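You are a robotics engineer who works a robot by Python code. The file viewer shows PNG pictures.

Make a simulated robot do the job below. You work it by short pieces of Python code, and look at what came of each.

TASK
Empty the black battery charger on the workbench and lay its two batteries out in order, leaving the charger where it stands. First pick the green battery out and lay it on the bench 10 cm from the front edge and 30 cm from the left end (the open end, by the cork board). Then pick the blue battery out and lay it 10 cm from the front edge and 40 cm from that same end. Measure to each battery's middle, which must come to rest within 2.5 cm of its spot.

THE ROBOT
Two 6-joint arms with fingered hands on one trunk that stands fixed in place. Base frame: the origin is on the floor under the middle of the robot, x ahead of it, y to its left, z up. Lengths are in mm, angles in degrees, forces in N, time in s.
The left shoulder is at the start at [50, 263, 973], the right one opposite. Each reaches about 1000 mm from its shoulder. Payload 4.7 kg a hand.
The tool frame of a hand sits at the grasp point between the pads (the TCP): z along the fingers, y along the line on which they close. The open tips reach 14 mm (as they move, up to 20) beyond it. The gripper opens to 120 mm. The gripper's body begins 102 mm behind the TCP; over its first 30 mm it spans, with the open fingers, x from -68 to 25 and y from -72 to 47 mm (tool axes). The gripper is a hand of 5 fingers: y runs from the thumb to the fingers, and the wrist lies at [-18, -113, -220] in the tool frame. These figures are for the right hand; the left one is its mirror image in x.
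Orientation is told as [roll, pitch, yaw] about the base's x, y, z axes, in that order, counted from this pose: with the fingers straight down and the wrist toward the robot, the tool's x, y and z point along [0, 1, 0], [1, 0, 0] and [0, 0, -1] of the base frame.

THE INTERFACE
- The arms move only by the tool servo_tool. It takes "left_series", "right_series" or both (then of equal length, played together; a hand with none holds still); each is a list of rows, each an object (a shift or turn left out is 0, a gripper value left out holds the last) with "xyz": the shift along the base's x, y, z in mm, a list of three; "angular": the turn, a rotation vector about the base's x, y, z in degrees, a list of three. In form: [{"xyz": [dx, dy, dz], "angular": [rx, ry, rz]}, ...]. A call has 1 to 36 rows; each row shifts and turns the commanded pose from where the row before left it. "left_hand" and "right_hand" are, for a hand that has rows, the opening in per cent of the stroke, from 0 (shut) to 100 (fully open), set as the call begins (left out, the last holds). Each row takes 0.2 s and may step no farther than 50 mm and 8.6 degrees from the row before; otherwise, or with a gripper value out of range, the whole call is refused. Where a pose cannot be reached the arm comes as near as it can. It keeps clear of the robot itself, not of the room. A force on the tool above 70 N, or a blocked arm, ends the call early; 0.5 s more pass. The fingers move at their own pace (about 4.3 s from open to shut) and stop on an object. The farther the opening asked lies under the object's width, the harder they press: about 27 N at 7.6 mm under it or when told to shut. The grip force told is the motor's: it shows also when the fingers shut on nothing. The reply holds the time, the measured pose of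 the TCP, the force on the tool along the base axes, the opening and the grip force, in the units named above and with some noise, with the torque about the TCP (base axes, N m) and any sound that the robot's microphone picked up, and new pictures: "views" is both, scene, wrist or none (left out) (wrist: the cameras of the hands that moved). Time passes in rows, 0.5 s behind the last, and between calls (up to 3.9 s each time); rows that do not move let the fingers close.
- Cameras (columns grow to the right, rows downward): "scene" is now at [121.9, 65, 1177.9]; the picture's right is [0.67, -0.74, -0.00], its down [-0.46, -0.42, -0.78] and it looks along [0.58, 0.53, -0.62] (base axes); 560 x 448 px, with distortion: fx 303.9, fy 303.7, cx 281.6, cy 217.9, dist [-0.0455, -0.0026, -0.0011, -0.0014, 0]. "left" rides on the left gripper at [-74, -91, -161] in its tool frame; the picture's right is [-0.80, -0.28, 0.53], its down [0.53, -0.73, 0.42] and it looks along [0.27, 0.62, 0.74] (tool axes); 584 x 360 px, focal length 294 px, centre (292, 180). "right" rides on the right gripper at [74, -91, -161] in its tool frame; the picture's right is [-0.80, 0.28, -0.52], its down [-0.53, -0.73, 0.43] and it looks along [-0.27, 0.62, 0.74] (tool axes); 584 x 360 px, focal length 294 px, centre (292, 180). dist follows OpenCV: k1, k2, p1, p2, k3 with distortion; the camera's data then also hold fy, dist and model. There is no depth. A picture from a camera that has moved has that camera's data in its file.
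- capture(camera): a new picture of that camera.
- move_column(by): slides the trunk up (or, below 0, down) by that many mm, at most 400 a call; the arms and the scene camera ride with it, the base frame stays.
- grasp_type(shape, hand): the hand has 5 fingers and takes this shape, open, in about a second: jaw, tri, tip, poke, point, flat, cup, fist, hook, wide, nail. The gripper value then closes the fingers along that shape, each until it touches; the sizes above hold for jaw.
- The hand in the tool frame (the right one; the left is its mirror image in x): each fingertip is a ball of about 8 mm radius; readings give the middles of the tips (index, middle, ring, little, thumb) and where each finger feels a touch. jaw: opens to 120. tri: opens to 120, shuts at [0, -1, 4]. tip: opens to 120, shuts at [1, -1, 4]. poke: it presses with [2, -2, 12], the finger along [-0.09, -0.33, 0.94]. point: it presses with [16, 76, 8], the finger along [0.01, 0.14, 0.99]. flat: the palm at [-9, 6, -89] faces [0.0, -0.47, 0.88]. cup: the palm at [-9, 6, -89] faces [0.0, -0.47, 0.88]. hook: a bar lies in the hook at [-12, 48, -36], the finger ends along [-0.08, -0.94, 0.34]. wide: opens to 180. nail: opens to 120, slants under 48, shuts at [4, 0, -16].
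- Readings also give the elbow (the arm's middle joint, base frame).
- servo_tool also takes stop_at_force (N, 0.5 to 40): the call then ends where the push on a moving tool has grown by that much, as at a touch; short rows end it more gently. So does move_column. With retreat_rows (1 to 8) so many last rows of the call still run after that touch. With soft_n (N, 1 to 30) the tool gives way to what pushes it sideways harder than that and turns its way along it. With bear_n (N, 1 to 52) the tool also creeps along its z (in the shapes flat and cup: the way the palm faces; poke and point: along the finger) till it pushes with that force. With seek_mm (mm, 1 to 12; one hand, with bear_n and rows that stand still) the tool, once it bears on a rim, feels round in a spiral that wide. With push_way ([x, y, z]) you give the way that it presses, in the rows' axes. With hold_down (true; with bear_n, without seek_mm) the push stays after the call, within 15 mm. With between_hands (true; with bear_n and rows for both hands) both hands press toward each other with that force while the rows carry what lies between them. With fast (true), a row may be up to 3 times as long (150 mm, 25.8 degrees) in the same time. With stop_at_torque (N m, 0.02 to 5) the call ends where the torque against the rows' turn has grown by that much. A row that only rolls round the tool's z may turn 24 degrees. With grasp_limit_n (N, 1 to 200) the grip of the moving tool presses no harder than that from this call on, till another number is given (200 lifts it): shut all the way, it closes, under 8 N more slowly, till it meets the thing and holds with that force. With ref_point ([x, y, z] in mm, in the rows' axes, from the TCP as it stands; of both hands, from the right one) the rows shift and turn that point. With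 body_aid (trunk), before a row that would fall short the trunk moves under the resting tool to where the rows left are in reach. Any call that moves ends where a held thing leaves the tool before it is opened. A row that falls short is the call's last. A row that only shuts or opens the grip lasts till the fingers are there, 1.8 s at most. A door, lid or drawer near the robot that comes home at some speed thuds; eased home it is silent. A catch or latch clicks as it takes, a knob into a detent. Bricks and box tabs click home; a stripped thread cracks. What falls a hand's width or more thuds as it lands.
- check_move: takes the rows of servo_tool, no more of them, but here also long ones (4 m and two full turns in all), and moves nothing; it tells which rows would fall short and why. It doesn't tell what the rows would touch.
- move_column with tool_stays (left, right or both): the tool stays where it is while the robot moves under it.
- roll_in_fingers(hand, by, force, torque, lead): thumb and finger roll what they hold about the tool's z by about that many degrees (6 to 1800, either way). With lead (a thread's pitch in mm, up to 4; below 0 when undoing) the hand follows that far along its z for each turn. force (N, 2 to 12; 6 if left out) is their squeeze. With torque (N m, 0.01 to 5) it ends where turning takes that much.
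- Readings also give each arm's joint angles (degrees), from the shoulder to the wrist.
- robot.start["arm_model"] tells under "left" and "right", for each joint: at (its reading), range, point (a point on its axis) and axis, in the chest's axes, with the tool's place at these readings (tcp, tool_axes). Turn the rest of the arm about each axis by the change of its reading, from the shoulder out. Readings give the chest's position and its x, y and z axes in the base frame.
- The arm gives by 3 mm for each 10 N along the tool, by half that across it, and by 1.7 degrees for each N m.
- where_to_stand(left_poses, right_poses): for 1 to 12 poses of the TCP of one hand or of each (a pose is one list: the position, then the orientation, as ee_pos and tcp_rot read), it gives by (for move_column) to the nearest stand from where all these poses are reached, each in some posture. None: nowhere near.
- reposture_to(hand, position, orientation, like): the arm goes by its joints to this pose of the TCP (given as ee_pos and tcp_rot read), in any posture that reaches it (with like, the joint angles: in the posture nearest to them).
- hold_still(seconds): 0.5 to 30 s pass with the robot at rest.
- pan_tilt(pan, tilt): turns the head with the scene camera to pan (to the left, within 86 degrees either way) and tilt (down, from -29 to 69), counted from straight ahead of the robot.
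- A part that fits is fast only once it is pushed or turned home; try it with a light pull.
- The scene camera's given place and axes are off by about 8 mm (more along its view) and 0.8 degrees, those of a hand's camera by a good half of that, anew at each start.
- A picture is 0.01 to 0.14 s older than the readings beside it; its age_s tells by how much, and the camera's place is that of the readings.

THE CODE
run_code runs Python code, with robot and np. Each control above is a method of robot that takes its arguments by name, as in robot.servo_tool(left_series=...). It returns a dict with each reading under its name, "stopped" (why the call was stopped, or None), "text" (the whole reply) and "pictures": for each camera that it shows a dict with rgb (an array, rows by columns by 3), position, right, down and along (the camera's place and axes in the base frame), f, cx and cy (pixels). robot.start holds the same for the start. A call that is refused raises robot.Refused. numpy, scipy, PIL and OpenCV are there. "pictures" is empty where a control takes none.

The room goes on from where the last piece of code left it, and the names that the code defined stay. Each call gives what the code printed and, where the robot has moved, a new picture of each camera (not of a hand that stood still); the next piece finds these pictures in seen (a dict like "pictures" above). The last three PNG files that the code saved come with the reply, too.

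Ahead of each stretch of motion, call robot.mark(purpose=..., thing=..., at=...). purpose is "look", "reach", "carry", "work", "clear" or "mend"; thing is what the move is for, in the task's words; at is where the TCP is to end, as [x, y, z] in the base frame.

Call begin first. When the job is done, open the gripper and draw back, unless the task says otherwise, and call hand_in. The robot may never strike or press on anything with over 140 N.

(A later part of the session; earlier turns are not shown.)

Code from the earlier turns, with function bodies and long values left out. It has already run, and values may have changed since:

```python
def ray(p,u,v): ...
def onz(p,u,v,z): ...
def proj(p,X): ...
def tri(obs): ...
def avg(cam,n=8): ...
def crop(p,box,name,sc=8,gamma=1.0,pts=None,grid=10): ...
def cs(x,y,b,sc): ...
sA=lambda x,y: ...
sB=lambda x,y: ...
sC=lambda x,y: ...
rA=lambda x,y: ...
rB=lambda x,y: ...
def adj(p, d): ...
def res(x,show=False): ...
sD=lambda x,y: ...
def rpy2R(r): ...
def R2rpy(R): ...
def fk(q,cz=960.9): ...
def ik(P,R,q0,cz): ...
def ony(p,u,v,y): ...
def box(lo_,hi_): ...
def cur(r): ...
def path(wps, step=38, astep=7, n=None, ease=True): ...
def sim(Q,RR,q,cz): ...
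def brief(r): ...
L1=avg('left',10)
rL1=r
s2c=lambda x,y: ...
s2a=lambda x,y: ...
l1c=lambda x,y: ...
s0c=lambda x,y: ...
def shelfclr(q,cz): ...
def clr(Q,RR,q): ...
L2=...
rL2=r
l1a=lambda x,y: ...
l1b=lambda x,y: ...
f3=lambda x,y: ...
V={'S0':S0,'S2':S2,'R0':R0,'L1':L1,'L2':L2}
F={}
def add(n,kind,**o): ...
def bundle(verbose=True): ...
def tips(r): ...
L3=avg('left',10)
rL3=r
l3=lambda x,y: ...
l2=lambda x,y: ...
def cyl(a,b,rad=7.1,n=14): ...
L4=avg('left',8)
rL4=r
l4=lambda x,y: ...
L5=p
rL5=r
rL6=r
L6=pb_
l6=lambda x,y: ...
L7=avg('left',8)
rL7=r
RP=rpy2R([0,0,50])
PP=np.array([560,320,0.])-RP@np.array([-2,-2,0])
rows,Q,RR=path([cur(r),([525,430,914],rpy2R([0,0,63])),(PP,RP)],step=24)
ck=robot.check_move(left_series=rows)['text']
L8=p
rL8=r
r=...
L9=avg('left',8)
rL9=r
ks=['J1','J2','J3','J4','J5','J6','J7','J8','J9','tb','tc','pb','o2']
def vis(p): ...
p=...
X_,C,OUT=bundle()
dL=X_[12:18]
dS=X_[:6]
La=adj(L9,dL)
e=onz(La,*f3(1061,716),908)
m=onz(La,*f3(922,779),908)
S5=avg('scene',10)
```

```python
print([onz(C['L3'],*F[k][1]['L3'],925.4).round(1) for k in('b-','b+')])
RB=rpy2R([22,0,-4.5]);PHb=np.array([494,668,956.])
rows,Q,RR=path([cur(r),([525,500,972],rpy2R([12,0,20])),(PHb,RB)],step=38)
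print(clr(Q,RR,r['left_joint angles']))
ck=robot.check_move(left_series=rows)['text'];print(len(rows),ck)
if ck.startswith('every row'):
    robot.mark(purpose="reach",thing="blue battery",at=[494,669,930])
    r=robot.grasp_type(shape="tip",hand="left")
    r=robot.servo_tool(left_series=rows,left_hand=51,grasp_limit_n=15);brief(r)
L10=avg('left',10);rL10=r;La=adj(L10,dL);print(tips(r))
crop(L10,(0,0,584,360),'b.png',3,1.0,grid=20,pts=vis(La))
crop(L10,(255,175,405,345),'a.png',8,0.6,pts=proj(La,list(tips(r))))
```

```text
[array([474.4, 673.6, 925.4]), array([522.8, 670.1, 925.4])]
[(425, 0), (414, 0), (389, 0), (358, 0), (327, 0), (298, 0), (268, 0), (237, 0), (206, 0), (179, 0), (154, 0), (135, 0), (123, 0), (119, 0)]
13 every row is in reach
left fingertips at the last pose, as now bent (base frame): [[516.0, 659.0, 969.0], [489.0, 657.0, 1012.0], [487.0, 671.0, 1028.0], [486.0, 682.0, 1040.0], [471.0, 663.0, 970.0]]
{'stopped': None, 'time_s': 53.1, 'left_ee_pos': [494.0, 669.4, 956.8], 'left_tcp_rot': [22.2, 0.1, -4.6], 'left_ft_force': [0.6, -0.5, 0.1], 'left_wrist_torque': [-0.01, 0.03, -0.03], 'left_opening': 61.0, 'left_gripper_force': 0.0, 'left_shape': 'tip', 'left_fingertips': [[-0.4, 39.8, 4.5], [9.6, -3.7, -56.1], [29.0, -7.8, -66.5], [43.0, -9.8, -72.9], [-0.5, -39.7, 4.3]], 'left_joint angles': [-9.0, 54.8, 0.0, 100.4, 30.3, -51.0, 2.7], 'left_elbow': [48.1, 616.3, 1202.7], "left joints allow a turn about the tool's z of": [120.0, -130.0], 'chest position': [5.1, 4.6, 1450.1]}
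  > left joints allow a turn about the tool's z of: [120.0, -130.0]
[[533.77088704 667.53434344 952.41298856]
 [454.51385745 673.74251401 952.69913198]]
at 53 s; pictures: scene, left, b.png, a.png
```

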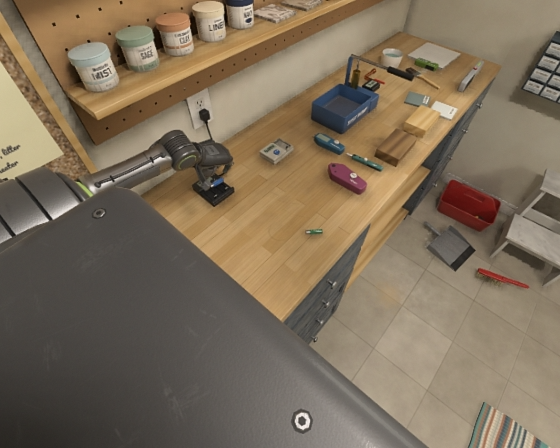

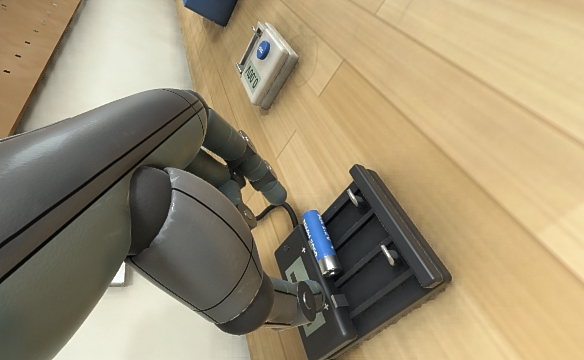

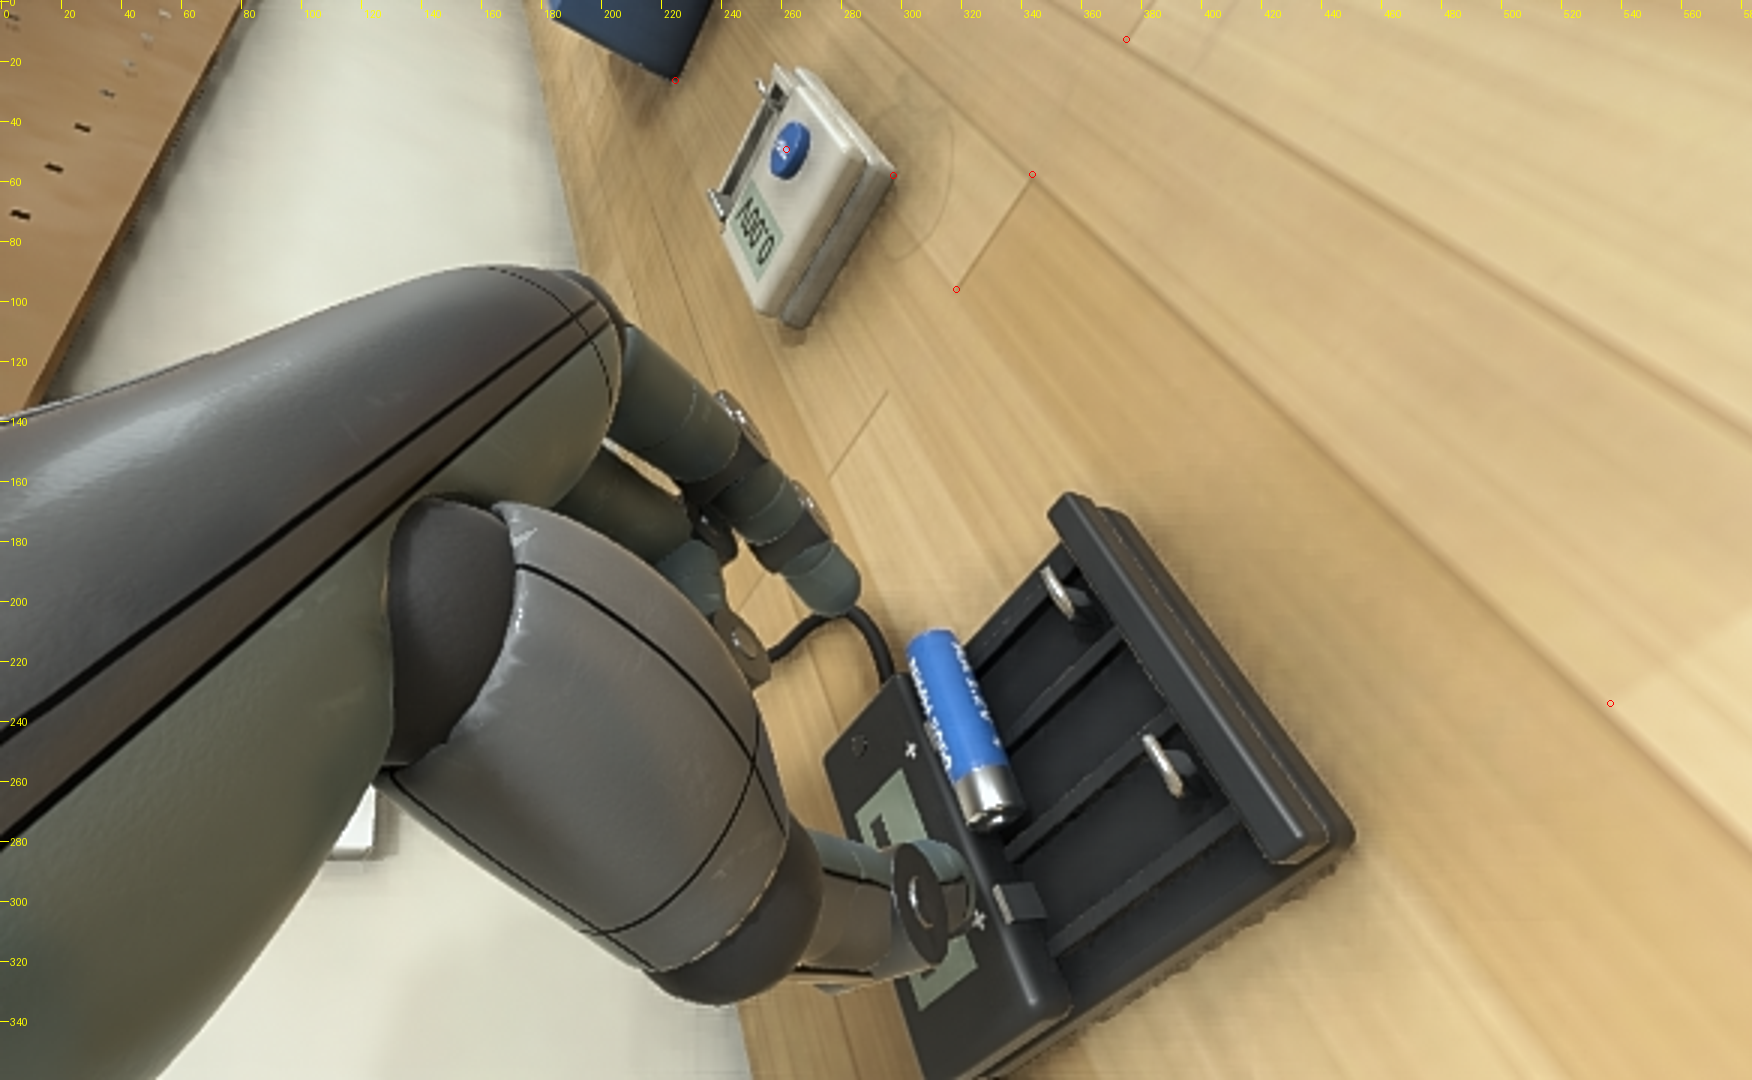

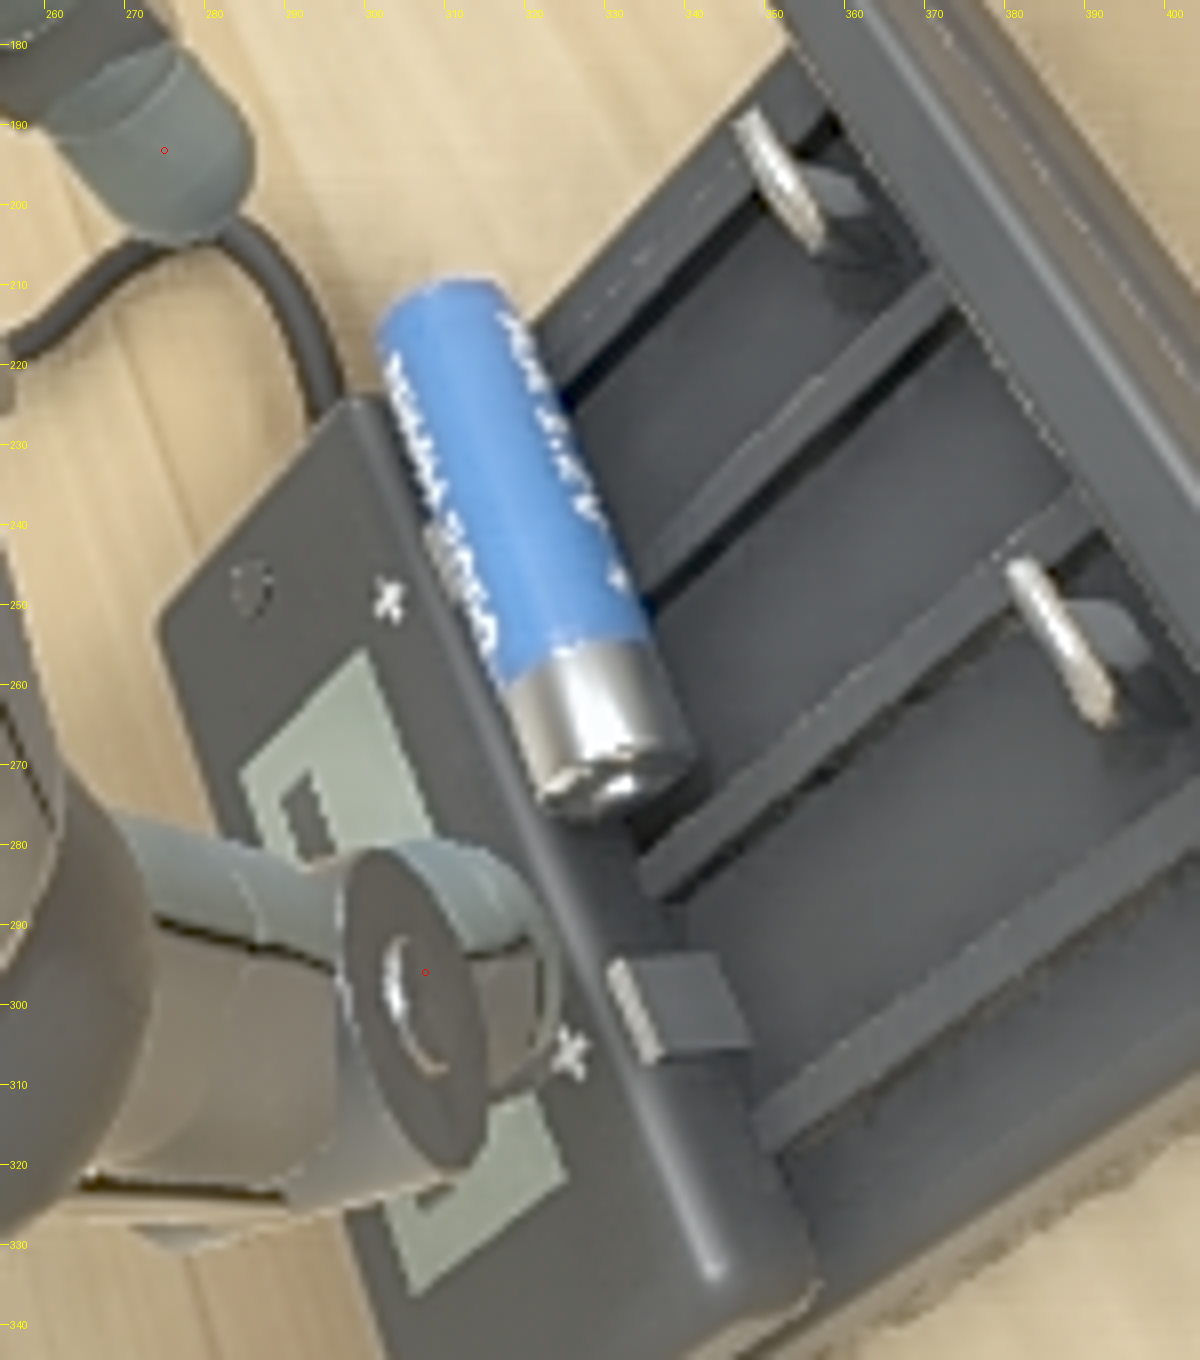

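```python
l10=lambda x,y:cs(x,y,(255,175),8)
print('cp1',onz(La,*l10(571,1053),927.3).round(1),'cp2',onz(La,*l10(389,600),927.3).round(1),'cw',onz(La,*f3(1302,836),922.9).round(1))
for z in(924.4,925.4,926.4,927.4):
    a_,b_=onz(La,*l10(617,783),z),onz(La,*l10(442,324),z);print(z,a_.round(1),b_.round(1),np.linalg.norm(a_-b_).round(1))
print('rib ends',[onz(La,*l10(*p),918.3).round(1) for p in[(633,868),(657,905),(752,1112),(778,1155)]])
for z in(924,925,926): print('contact top',[onz(La,*l10(*p),z).round(1) for p in[(606,962),(625,957),(664,1057),(643,1066)]])
print('rib-top contact check',onz(La,*l10(1075,490),918.3).round(1))
Ba,Bb=onz(La,*l10(617,783),925.6),onz(La,*l10(442,324),925.4)
crop(L10,(285,195,365,320),'a.png',11,0.55,pts=proj(La,cyl(Ba,Bb)))
```

```text
cp1 [453.7 687.3 927.3] cp2 [498.  686.7 927.3] cw [430.8 615.3 922.9]
924.4 [469.9 673.  924.4] [517.6 668.7 924.4] 47.8
925.4 [469.4 672.1 925.4] [516.7 667.9 925.4] 47.5
926.4 [468.9 671.3 926.4] [515.9 667.1 926.4] 47.2
927.4 [468.4 670.5 927.4] [515.  666.3 927.4] 46.9
rib ends [array([466.3, 680.5, 918.3]), array([462.4, 679.7, 918.3]), array([444.3, 679.7, 918.3]), array([440.5, 679.1, 918.3])]
contact top [array([459. , 682.6, 924. ]), array([458.3, 680.4, 924. ]), array([449.9, 680.9, 924. ]), array([450.4, 683.4, 924. ])]
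contact top [array([458.6, 681.7, 925. ]), array([457.8, 679.6, 925. ]), array([449.5, 680.1, 925. ]), array([450. , 682.5, 925. ])]
contact top [array([458.1, 680.8, 926. ]), array([457.4, 678.7, 926. ]), array([449.1, 679.2, 926. ]), array([449.6, 681.6, 926. ])]
rib-top contact check [465.1 625.1 918.3]
at 53 s; pictures: a.png
```

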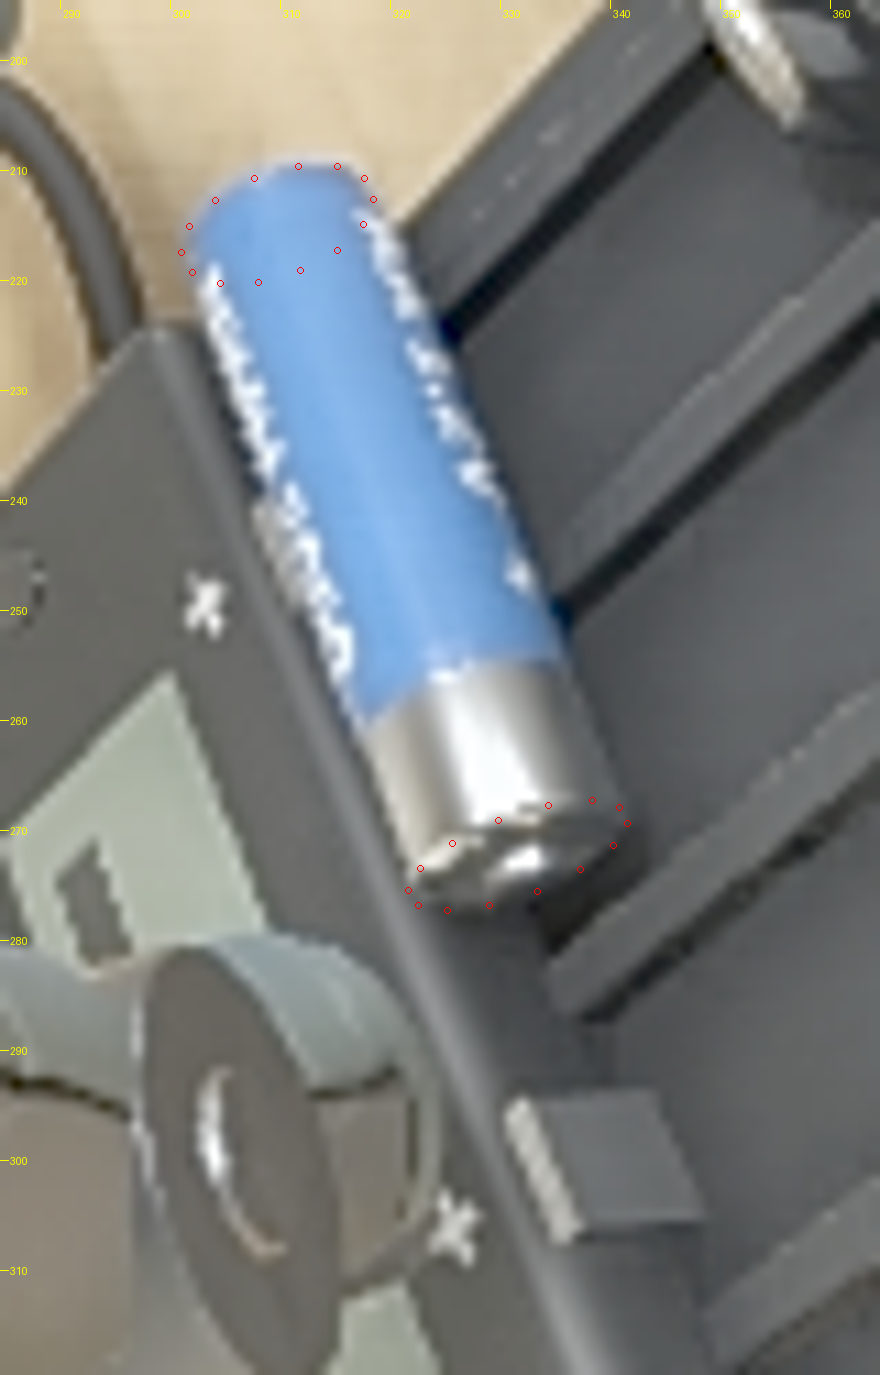

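```python
offs=np.array([(p['position']-cur(q)[0])@cur(q)[1] for p,q in[(L1,rL1),(L2,rL2),(L3,rL3),(L4,rL4),(L5,rL5),(L6,rL6),(L7,rL7),(L8,rL8),(L9,rL9),(L10,rL10)]]);oc=offs.mean(0);print(oc,offs.std(0))
P,R=cur(r);Pc=L10['position']-R@oc;print(P,Pc);P=(P+Pc)/2
RB=rpy2R([22,0,-3.2]);PB=np.array([493.3,667.4,929.4])
rows,Q,RR=path([(P,R),(PB+[0,-.2,12],RB),(PB,RB)],step=5,n=7)
r=robot.servo_tool(left_series=rows,stop_at_force=3);brief(r)
L11=avg('left',8);rL11=r;La=adj(L11,dL);print(tips(r))
crop(L11,(245,170,365,330),'a.png',8,0.6,pts=proj(La,list(tips(r))+cyl(Ba,Bb)))
```

```text
[ -74.37563035  -91.6111693  -161.56006854] [0.91628021 0.98271566 0.86673218]
[494.  669.4 956.8] [494.02293408 669.9576463  955.65872501]
{'stopped': None, 'time_s': 55.0, 'left_ee_pos': [494.7, 667.0, 929.0], 'left_tcp_rot': [22.0, 0.1, -3.4], 'left_ft_force': [-0.1, 0.0, -0.8], 'left_wrist_torque': [-0.01, 0.02, 0.01], 'left_opening': 61.1, 'left_gripper_force': 0.2, 'left_shape': 'tip', 'left_fingertips': [[-0.4, 39.8, 4.5], [9.6, -3.7, -56.1], [29.0, -7.8, -66.5], [43.0, -9.8, -72.9], [-0.5, -39.7, 4.3]], 'left_joint angles': [-8.2, 51.0, 0.0, 97.6, 27.4, -50.1, 1.5], 'left_elbow': [49.5, 598.7, 1181.2], "left joints allow a turn about the tool's z of": [130.0, -130.0], 'chest position': [5.1, 4.4, 1450.1]}
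  > left joints allow a turn about the tool's z of: [130.0, -130.0]
[[534.50033366 665.95259907 924.60837253]
 [455.13070392 670.50008864 924.89510202]]
at 55 s; pictures: scene, left, a.png
```

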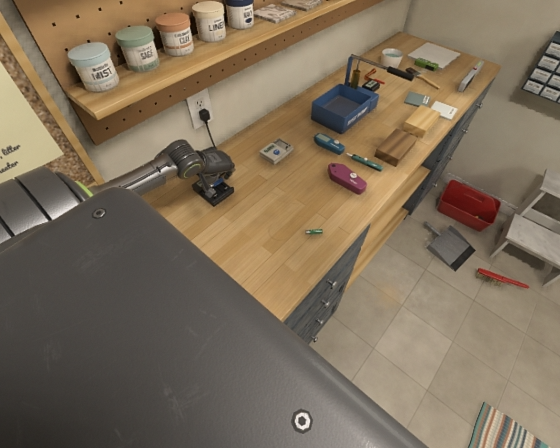

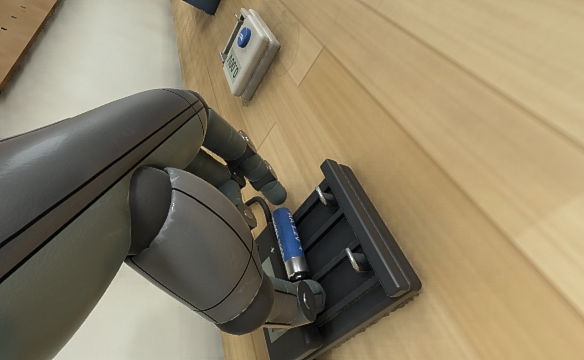

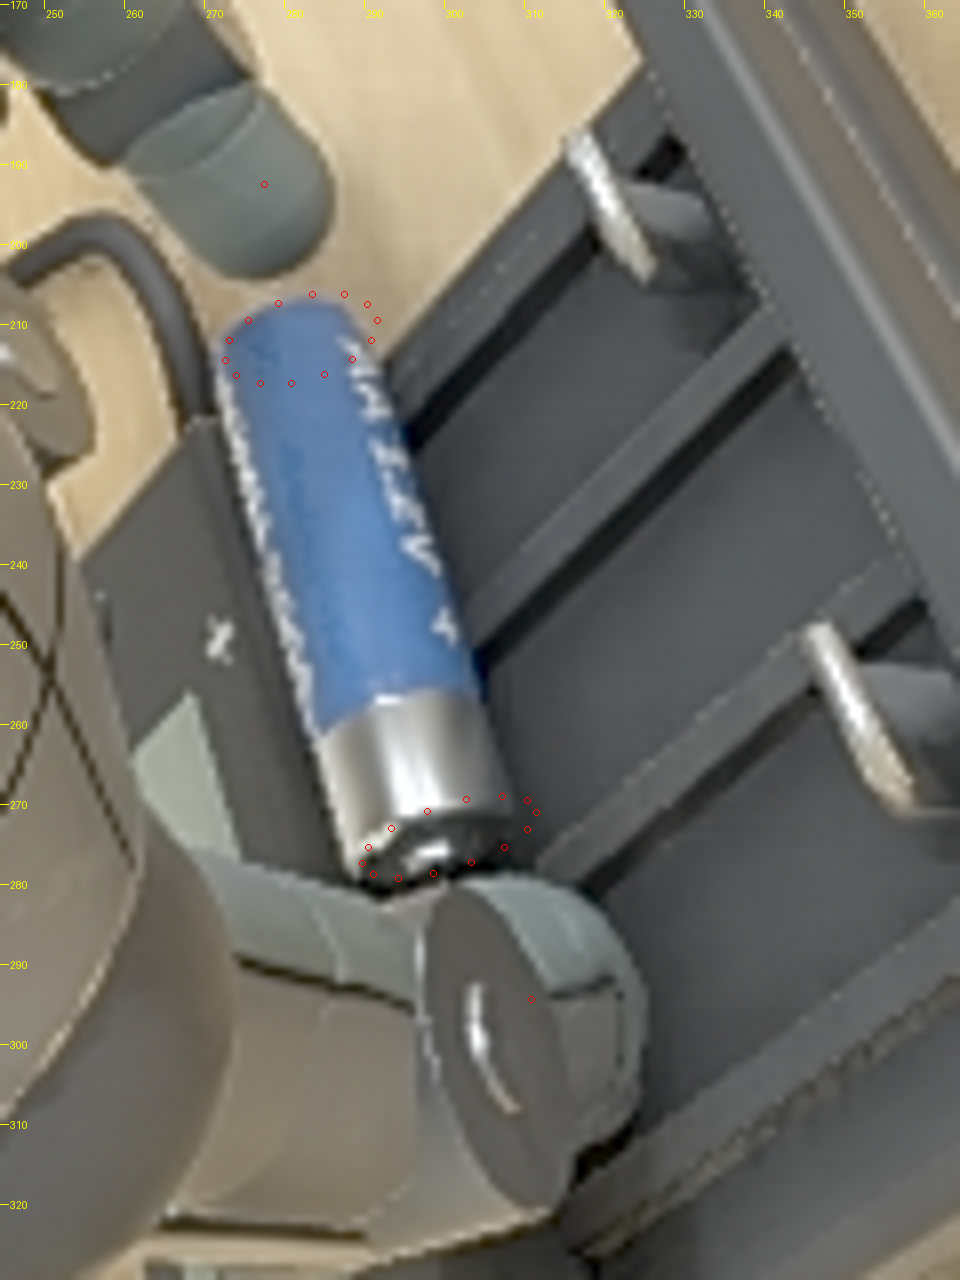

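```python
r=robot.servo_tool(left_series=[{"xyz":[-.5,.6,.7]}]+[{"xyz":[0,0,0]}]*5,left_hand=0,grasp_limit_n=10);brief(r)
L12=avg('left',6);rL12=r;La=adj(L12,dL);print(tips(r))
crop(L12,(245,170,365,330),'a.png',7,0.6,pts=proj(La,list(tips(r))))
```

```text
{'stopped': None, 'time_s': 56.7, 'left_ee_pos': [493.6, 668.5, 930.1], 'left_tcp_rot': [22.0, 0.1, -3.4], 'left_ft_force': [0.1, -1.1, 0.1], 'left_mean force': [-0.36, -0.3, 0.0], 'left_wrist_torque': [0.0, 0.01, 0.04], 'left_opening': 44.3, 'left_gripper_force': 10.6, 'left_shape': 'tip', 'left_fingertips': [[0.5, 28.6, 5.5], [10.0, -3.7, -66.1], [30.7, -8.0, -73.7], [43.0, -9.3, -80.6], [0.3, -34.7, 3.7]], 'left_touch': [[0.4, 23.6, 5.2], None, None, None, [-0.1, -28.0, 4.2]], 'left_joint angles': [-8.4, 51.1, 0.0, 97.7, 27.5, -50.0, 1.6], 'left_elbow': [46.9, 599.8, 1182.3], "left joints allow a turn about the tool's z of": [130.0, -130.0], 'chest position': [5.2, 4.5, 1450.1]}
  > left joints allow a turn about the tool's z of: [130.0, -130.0]
[[522.2907423  669.3238344  925.13788319]
 [459.05404722 672.21954177 926.84236966]]
at 57 s; pictures: scene, left, a.png
```

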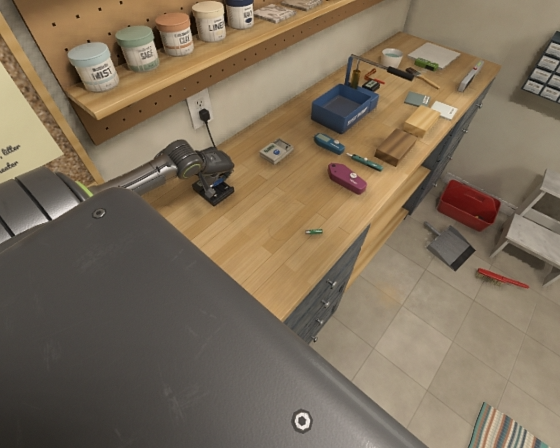

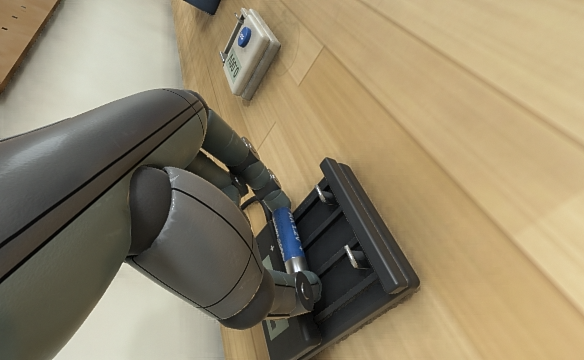

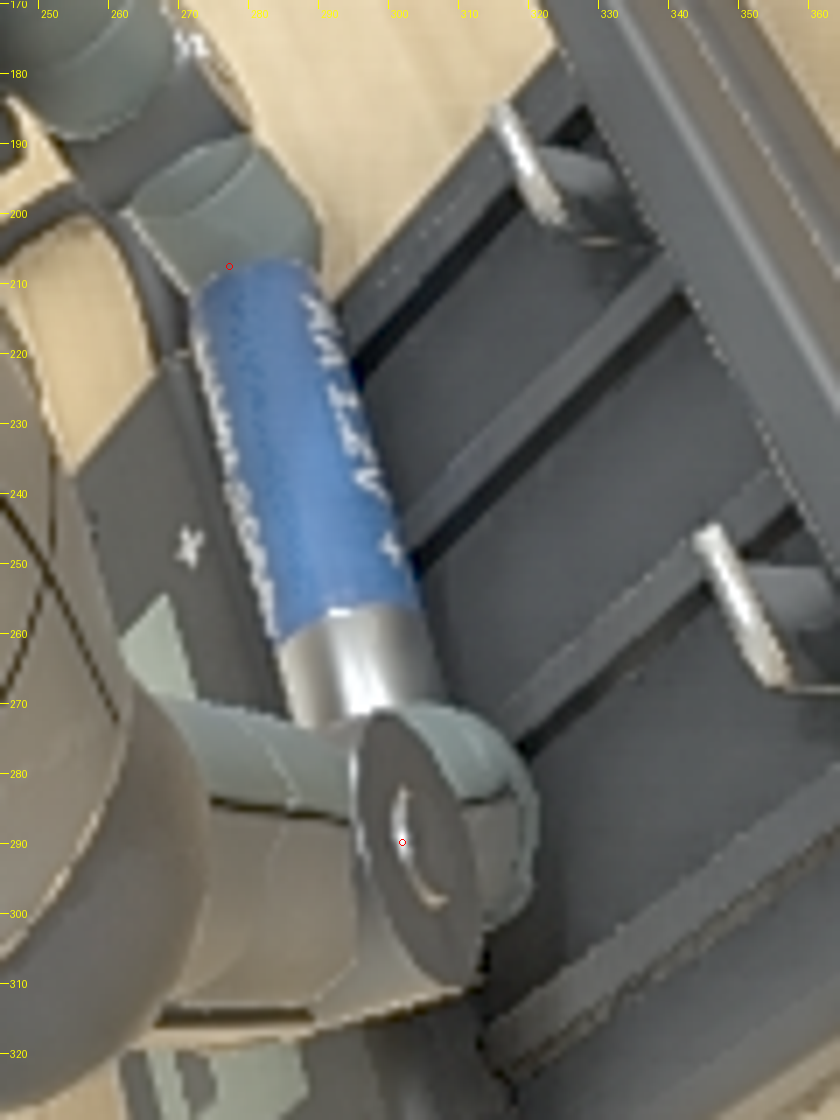

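```python
print('pink',onz(adj(L9,dL),*f3(1025,120),901).round(),onz(adj(L9,dL),*f3(1350,82),901).round())
P,R=cur(r);RP=rpy2R([20,0,0]);PP=np.array([662,318.5,917.5])
lift=[[0,-.7,3],[0,-1.3,6],[1,-3,8],[4,-9,5]];P2=P+np.sum(lift,0)
rows,Q,RR=path([(P2,R),([545,580,948],R),([590,510,925],rpy2R([21,0,-2])),([648,385,921],RP),(PP,RP)],step=27,n=17,ease=False)
last=np.array(rows[-1]['xyz']);rows=[{"xyz":v} for v in lift]+rows[:-1]+[{"xyz":(last*.65).tolist()},{"xyz":(last*.35).tolist()}]
print(Q.round().tolist())
ck=robot.check_move(left_series=rows)['text'];print(len(rows),ck)
if ck.startswith('every row'):
    robot.mark(purpose="carry",thing="blue battery",at=[662,318.5,913])
    r=robot.servo_tool(left_series=rows);brief(r)
    if r['stopped'] is None:
        r=robot.servo_tool(left_series=[{"xyz":[0,0,-z]} for z in(1.5,1.2,1.2,1,1,1,1,1)],stop_at_force=2.5);brief(r)
p=avg('left',6);La=adj(p,dL);print(tips(r))
crop(p,(245,170,365,330),'a.png',6,0.8,pts=proj(La,list(tips(r))))
```

```text
pink [775. 414. 901.] [778. 305. 901.]
[[499.0, 654.0, 952.0], [510.0, 635.0, 952.0], [522.0, 616.0, 951.0], [534.0, 597.0, 950.0], [546.0, 579.0, 948.0], [558.0, 561.0, 943.0], [570.0, 543.0, 935.0], [581.0, 525.0, 928.0], [592.0, 506.0, 925.0], [603.0, 487.0, 924.0], [614.0, 467.0, 923.0], [624.0, 447.0, 923.0], [633.0, 426.0, 922.0], [641.0, 405.0, 922.0], [648.0, 384.0, 921.0], [654.0, 363.0, 920.0], [658.0, 341.0, 919.0], [662.0, 318.0, 918.0]]
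22 every row is in reach
left fingertips at the last pose, as now bent (base frame): [[690.0, 319.0, 913.0], [657.0, 304.0, 983.0], [653.0, 320.0, 997.0], [652.0, 330.0, 1008.0], [627.0, 318.0, 914.0]]
{'stopped': None, 'time_s': 61.6, 'left_ee_pos': [660.8, 318.6, 916.7], 'left_tcp_rot': [20.1, 0.0, -0.2], 'left_ft_force': [0.3, 0.3, 0.0], 'left_wrist_torque': [-0.03, 0.01, -0.01], 'left_opening': 44.5, 'left_gripper_force': 10.4, 'left_shape': 'tip', 'left_fingertips': [[0.5, 28.6, 5.5], [10.3, -2.5, -70.0], [30.0, -5.3, -77.2], [44.1, -5.9, -84.0], [0.3, -33.7, 2.1]], 'left_touch': [[1.3, 24.5, 4.6], None, None, None, [-0.6, -27.2, 2.4]], 'left_joint angles': [16.6, 3.7, 0.0, 94.3, -15.5, -73.5, -2.2], 'left_elbow': [226.4, 285.3, 1052.2], "left joints allow a turn about the tool's z of": [150.0, -150.0], 'chest position': [7.5, 3.1, 1451.1]}
  > left joints allow a turn about the tool's z of: [150.0, -150.0]
{'stopped': "stopped in row 6 (left hand): the force on the tool changed by as much as was asked; the commanded pose now lies on the row's line, as far along as the tool got", 'time_s': 63.4, 'left_ee_pos': [661.5, 318.1, 914.7], 'left_tcp_rot': [19.9, 0.0, -0.2], 'left_ft_force': [-0.4, 1.0, 1.5], 'left_wrist_torque': [-0.03, -0.03, 0.0], 'left_opening': 44.8, 'left_gripper_force': 10.0, 'left_shape': 'tip', 'left_fingertips': [[1.2, 28.9, 4.2], [10.3, -2.5, -70.0], [30.0, -5.3, -77.2], [44.1, -5.9, -84.0], [0.6, -33.8, 2.4]], 'left_touch': [[0.2, 23.6, 5.4], None, None, None, [0.7, -26.7, 4.0]], 'left_joint angles': [16.7, 3.6, 0.0, 93.7, -15.6, -73.0, -2.0], 'left_elbow': [229.7, 284.6, 1052.7], "left joints allow a turn about the tool's z of": [150.0, -140.0], 'chest position': [7.3, 3.1, 1451.1]}
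  > left joints allow a turn about the tool's z of: [150.0, -140.0]
  > stopped in row 6 (left hand): the force on the tool changed by as much as was asked; the commanded pose now lies on the row's line, as far along as the tool got
[[690.40875281 320.55704445 911.15924533]
 [627.7050268  319.5990594  912.64753623]]
at 63 s; pictures: scene, left, a.png
```

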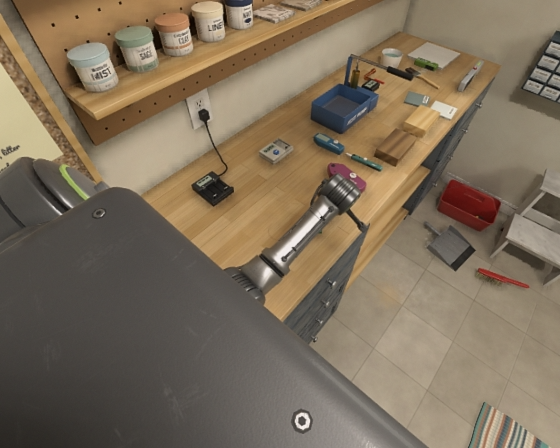

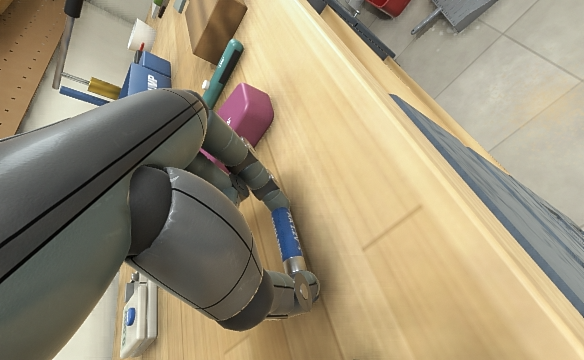

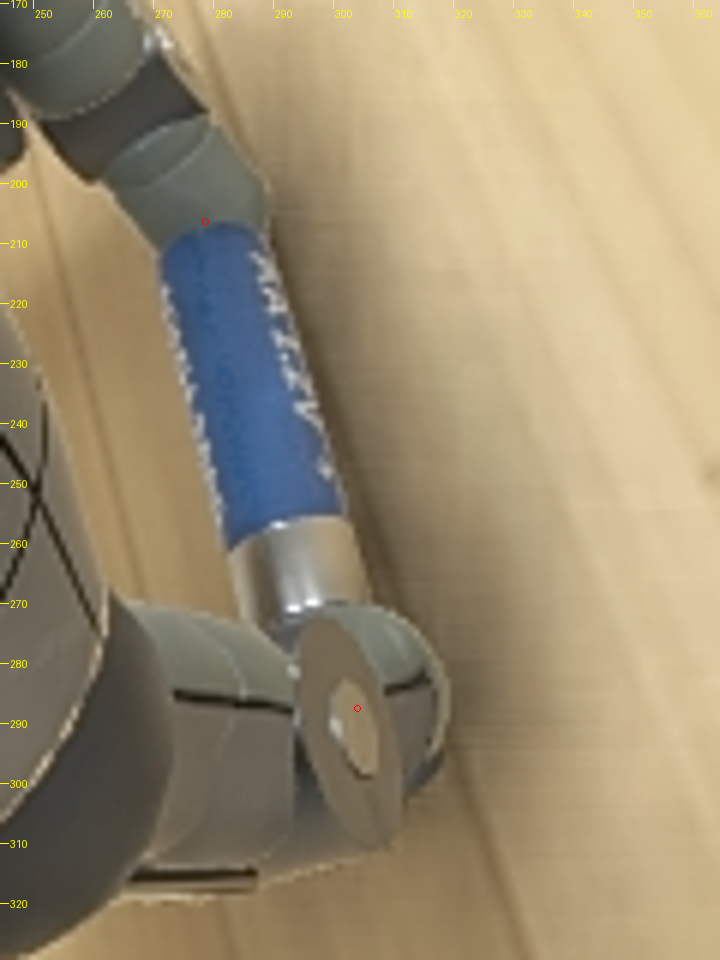

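```python
P,R=cur(r);PE=np.array([540,470,1020.])
rows,Q,RR=path([(P+[0,0,12],R),(P+[-6,6,58],R),(PE,R)],step=36)
rows=[{"xyz":[0,0,0]}]*4+[{"xyz":[0,0,4]},{"xyz":[0,0,8]}]+rows
print(clr(Q,RR,r['left_joint angles']))
robot.mark(purpose="clear",thing="blue battery",at=PE.tolist())
r=robot.servo_tool(left_series=rows,left_hand=55);brief(r)
S6=avg('scene',8);Sa=adj(S6,dS)
ring=lambda c:[[c[0]+25*np.cos(t),c[1]+25*np.sin(t),907.5] for t in np.linspace(0,6.28,16)]+[[c[0],c[1],907.5]]
crop(S6,(285,185,375,255),'a.png',12,0.9,pts=proj(Sa,ring((560.5,320.5))+ring((660.5,320.5))))
crop(S6,(178,159,248,215),'c.png',12,0.6,grid=5,pts=proj(Sa,[OUT[k][0] for k in('FL','FR','cp1','cp2')]))
```

```text
[(408, 0), (407, 0), (403, 0), (398, 0), (391, 0), (376, 0), (353, 0), (327, 0), (294, 0), (264, 0), (249, 0)]
{'stopped': None, 'time_s': 68.2, 'left_ee_pos': [539.4, 468.6, 1019.2], 'left_tcp_rot': [19.8, 0.0, 0.3], 'left_ft_force': [-0.5, -0.5, 0.1], 'left_wrist_torque': [-0.01, -0.01, 0.01], 'left_opening': 66.3, 'left_gripper_force': 0.0, 'left_shape': 'tip', 'left_fingertips': [[-0.3, 40.8, 5.4], [9.7, -4.9, -56.8], [29.6, -8.3, -65.9], [43.3, -9.0, -72.3], [1.1, -43.5, 3.3]], 'left_joint angles': [4.7, 31.5, 0.0, 121.4, 9.7, -88.5, 6.1], 'left_elbow': [139.2, 485.7, 1088.8], "left joints allow a turn about the tool's z of": [100.0, -90.0], 'chest position': [6.1, 2.9, 1451.1]}
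  > left joints allow a turn about the tool's z of: [100.0, -90.0]
at 68 s; pictures: scene, left, a.png, c.png
```

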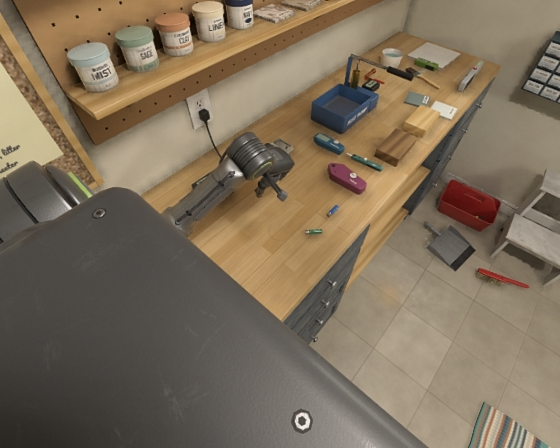

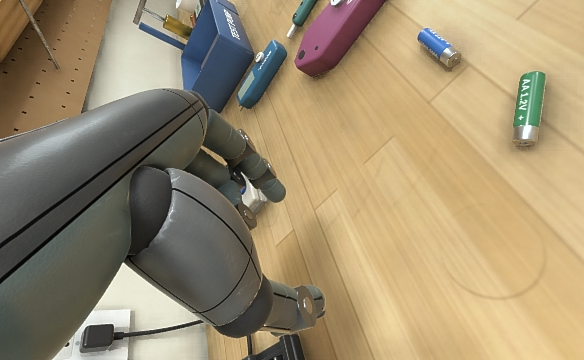

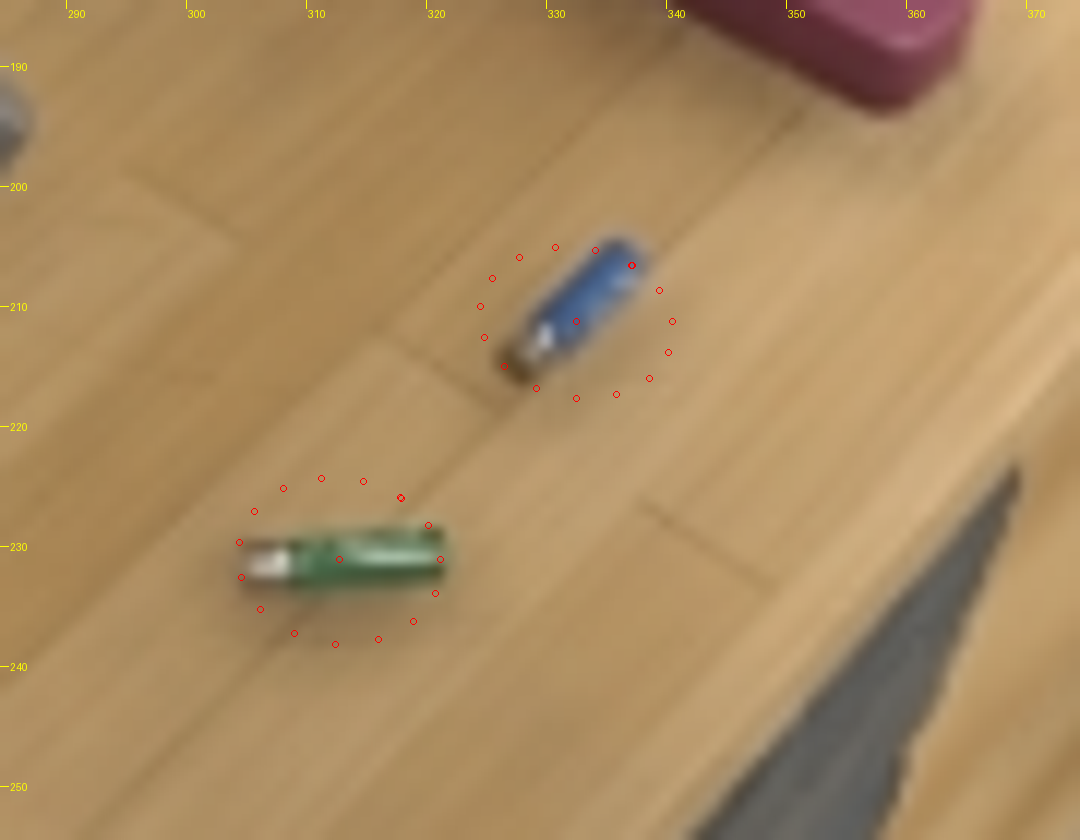

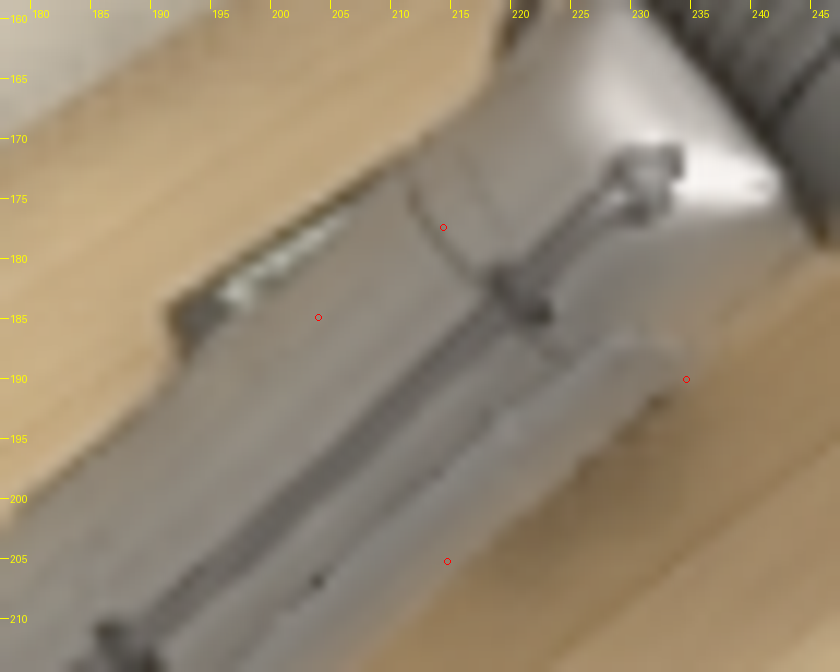

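```python
p0=avg('left',4);r=robot.hold_still(seconds=2);p1=avg('left',4)
def cen(p,box,ch):
    a=p['rgb'][box[1]:box[3],box[0]:box[2]].astype(float);m=a[...,ch]>a[...,0]+25
    v,u=np.nonzero(m);return round(u.mean()+box[0],2),round(v.mean()+box[1],2)
for p in(p0,p1): print(cen(p,(405,15,475,85),2),cen(p,(500,60,560,160),1))
La=adj(p1,dL)
for n,e in[('green',[(534,77),(524.5,141)]),('blue',[(424,35),(454,61)])]:
    m=np.mean([onz(La,*q,907.5) for q in e],0);print(n,'from left end',round(m[0]-X_[18]),'from front edge',round(m[1]-X_[19]))
```

```text
(np.float64(433.05), np.float64(41.17)) (np.float64(529.47), np.float64(99.09))
(np.float64(433.54), np.float64(40.61)) (np.float64(530.04), np.float64(98.39))
green from left end 301 from front edge 98
blue from left end 401 from front edge 104
at 70 s; pictures: scene
```

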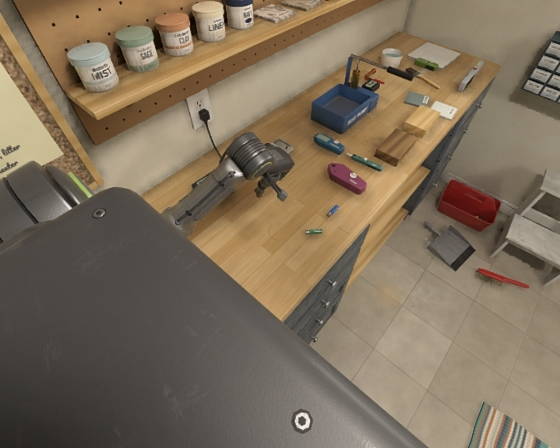

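Request:
hand_in()

```text
Handed in.
```

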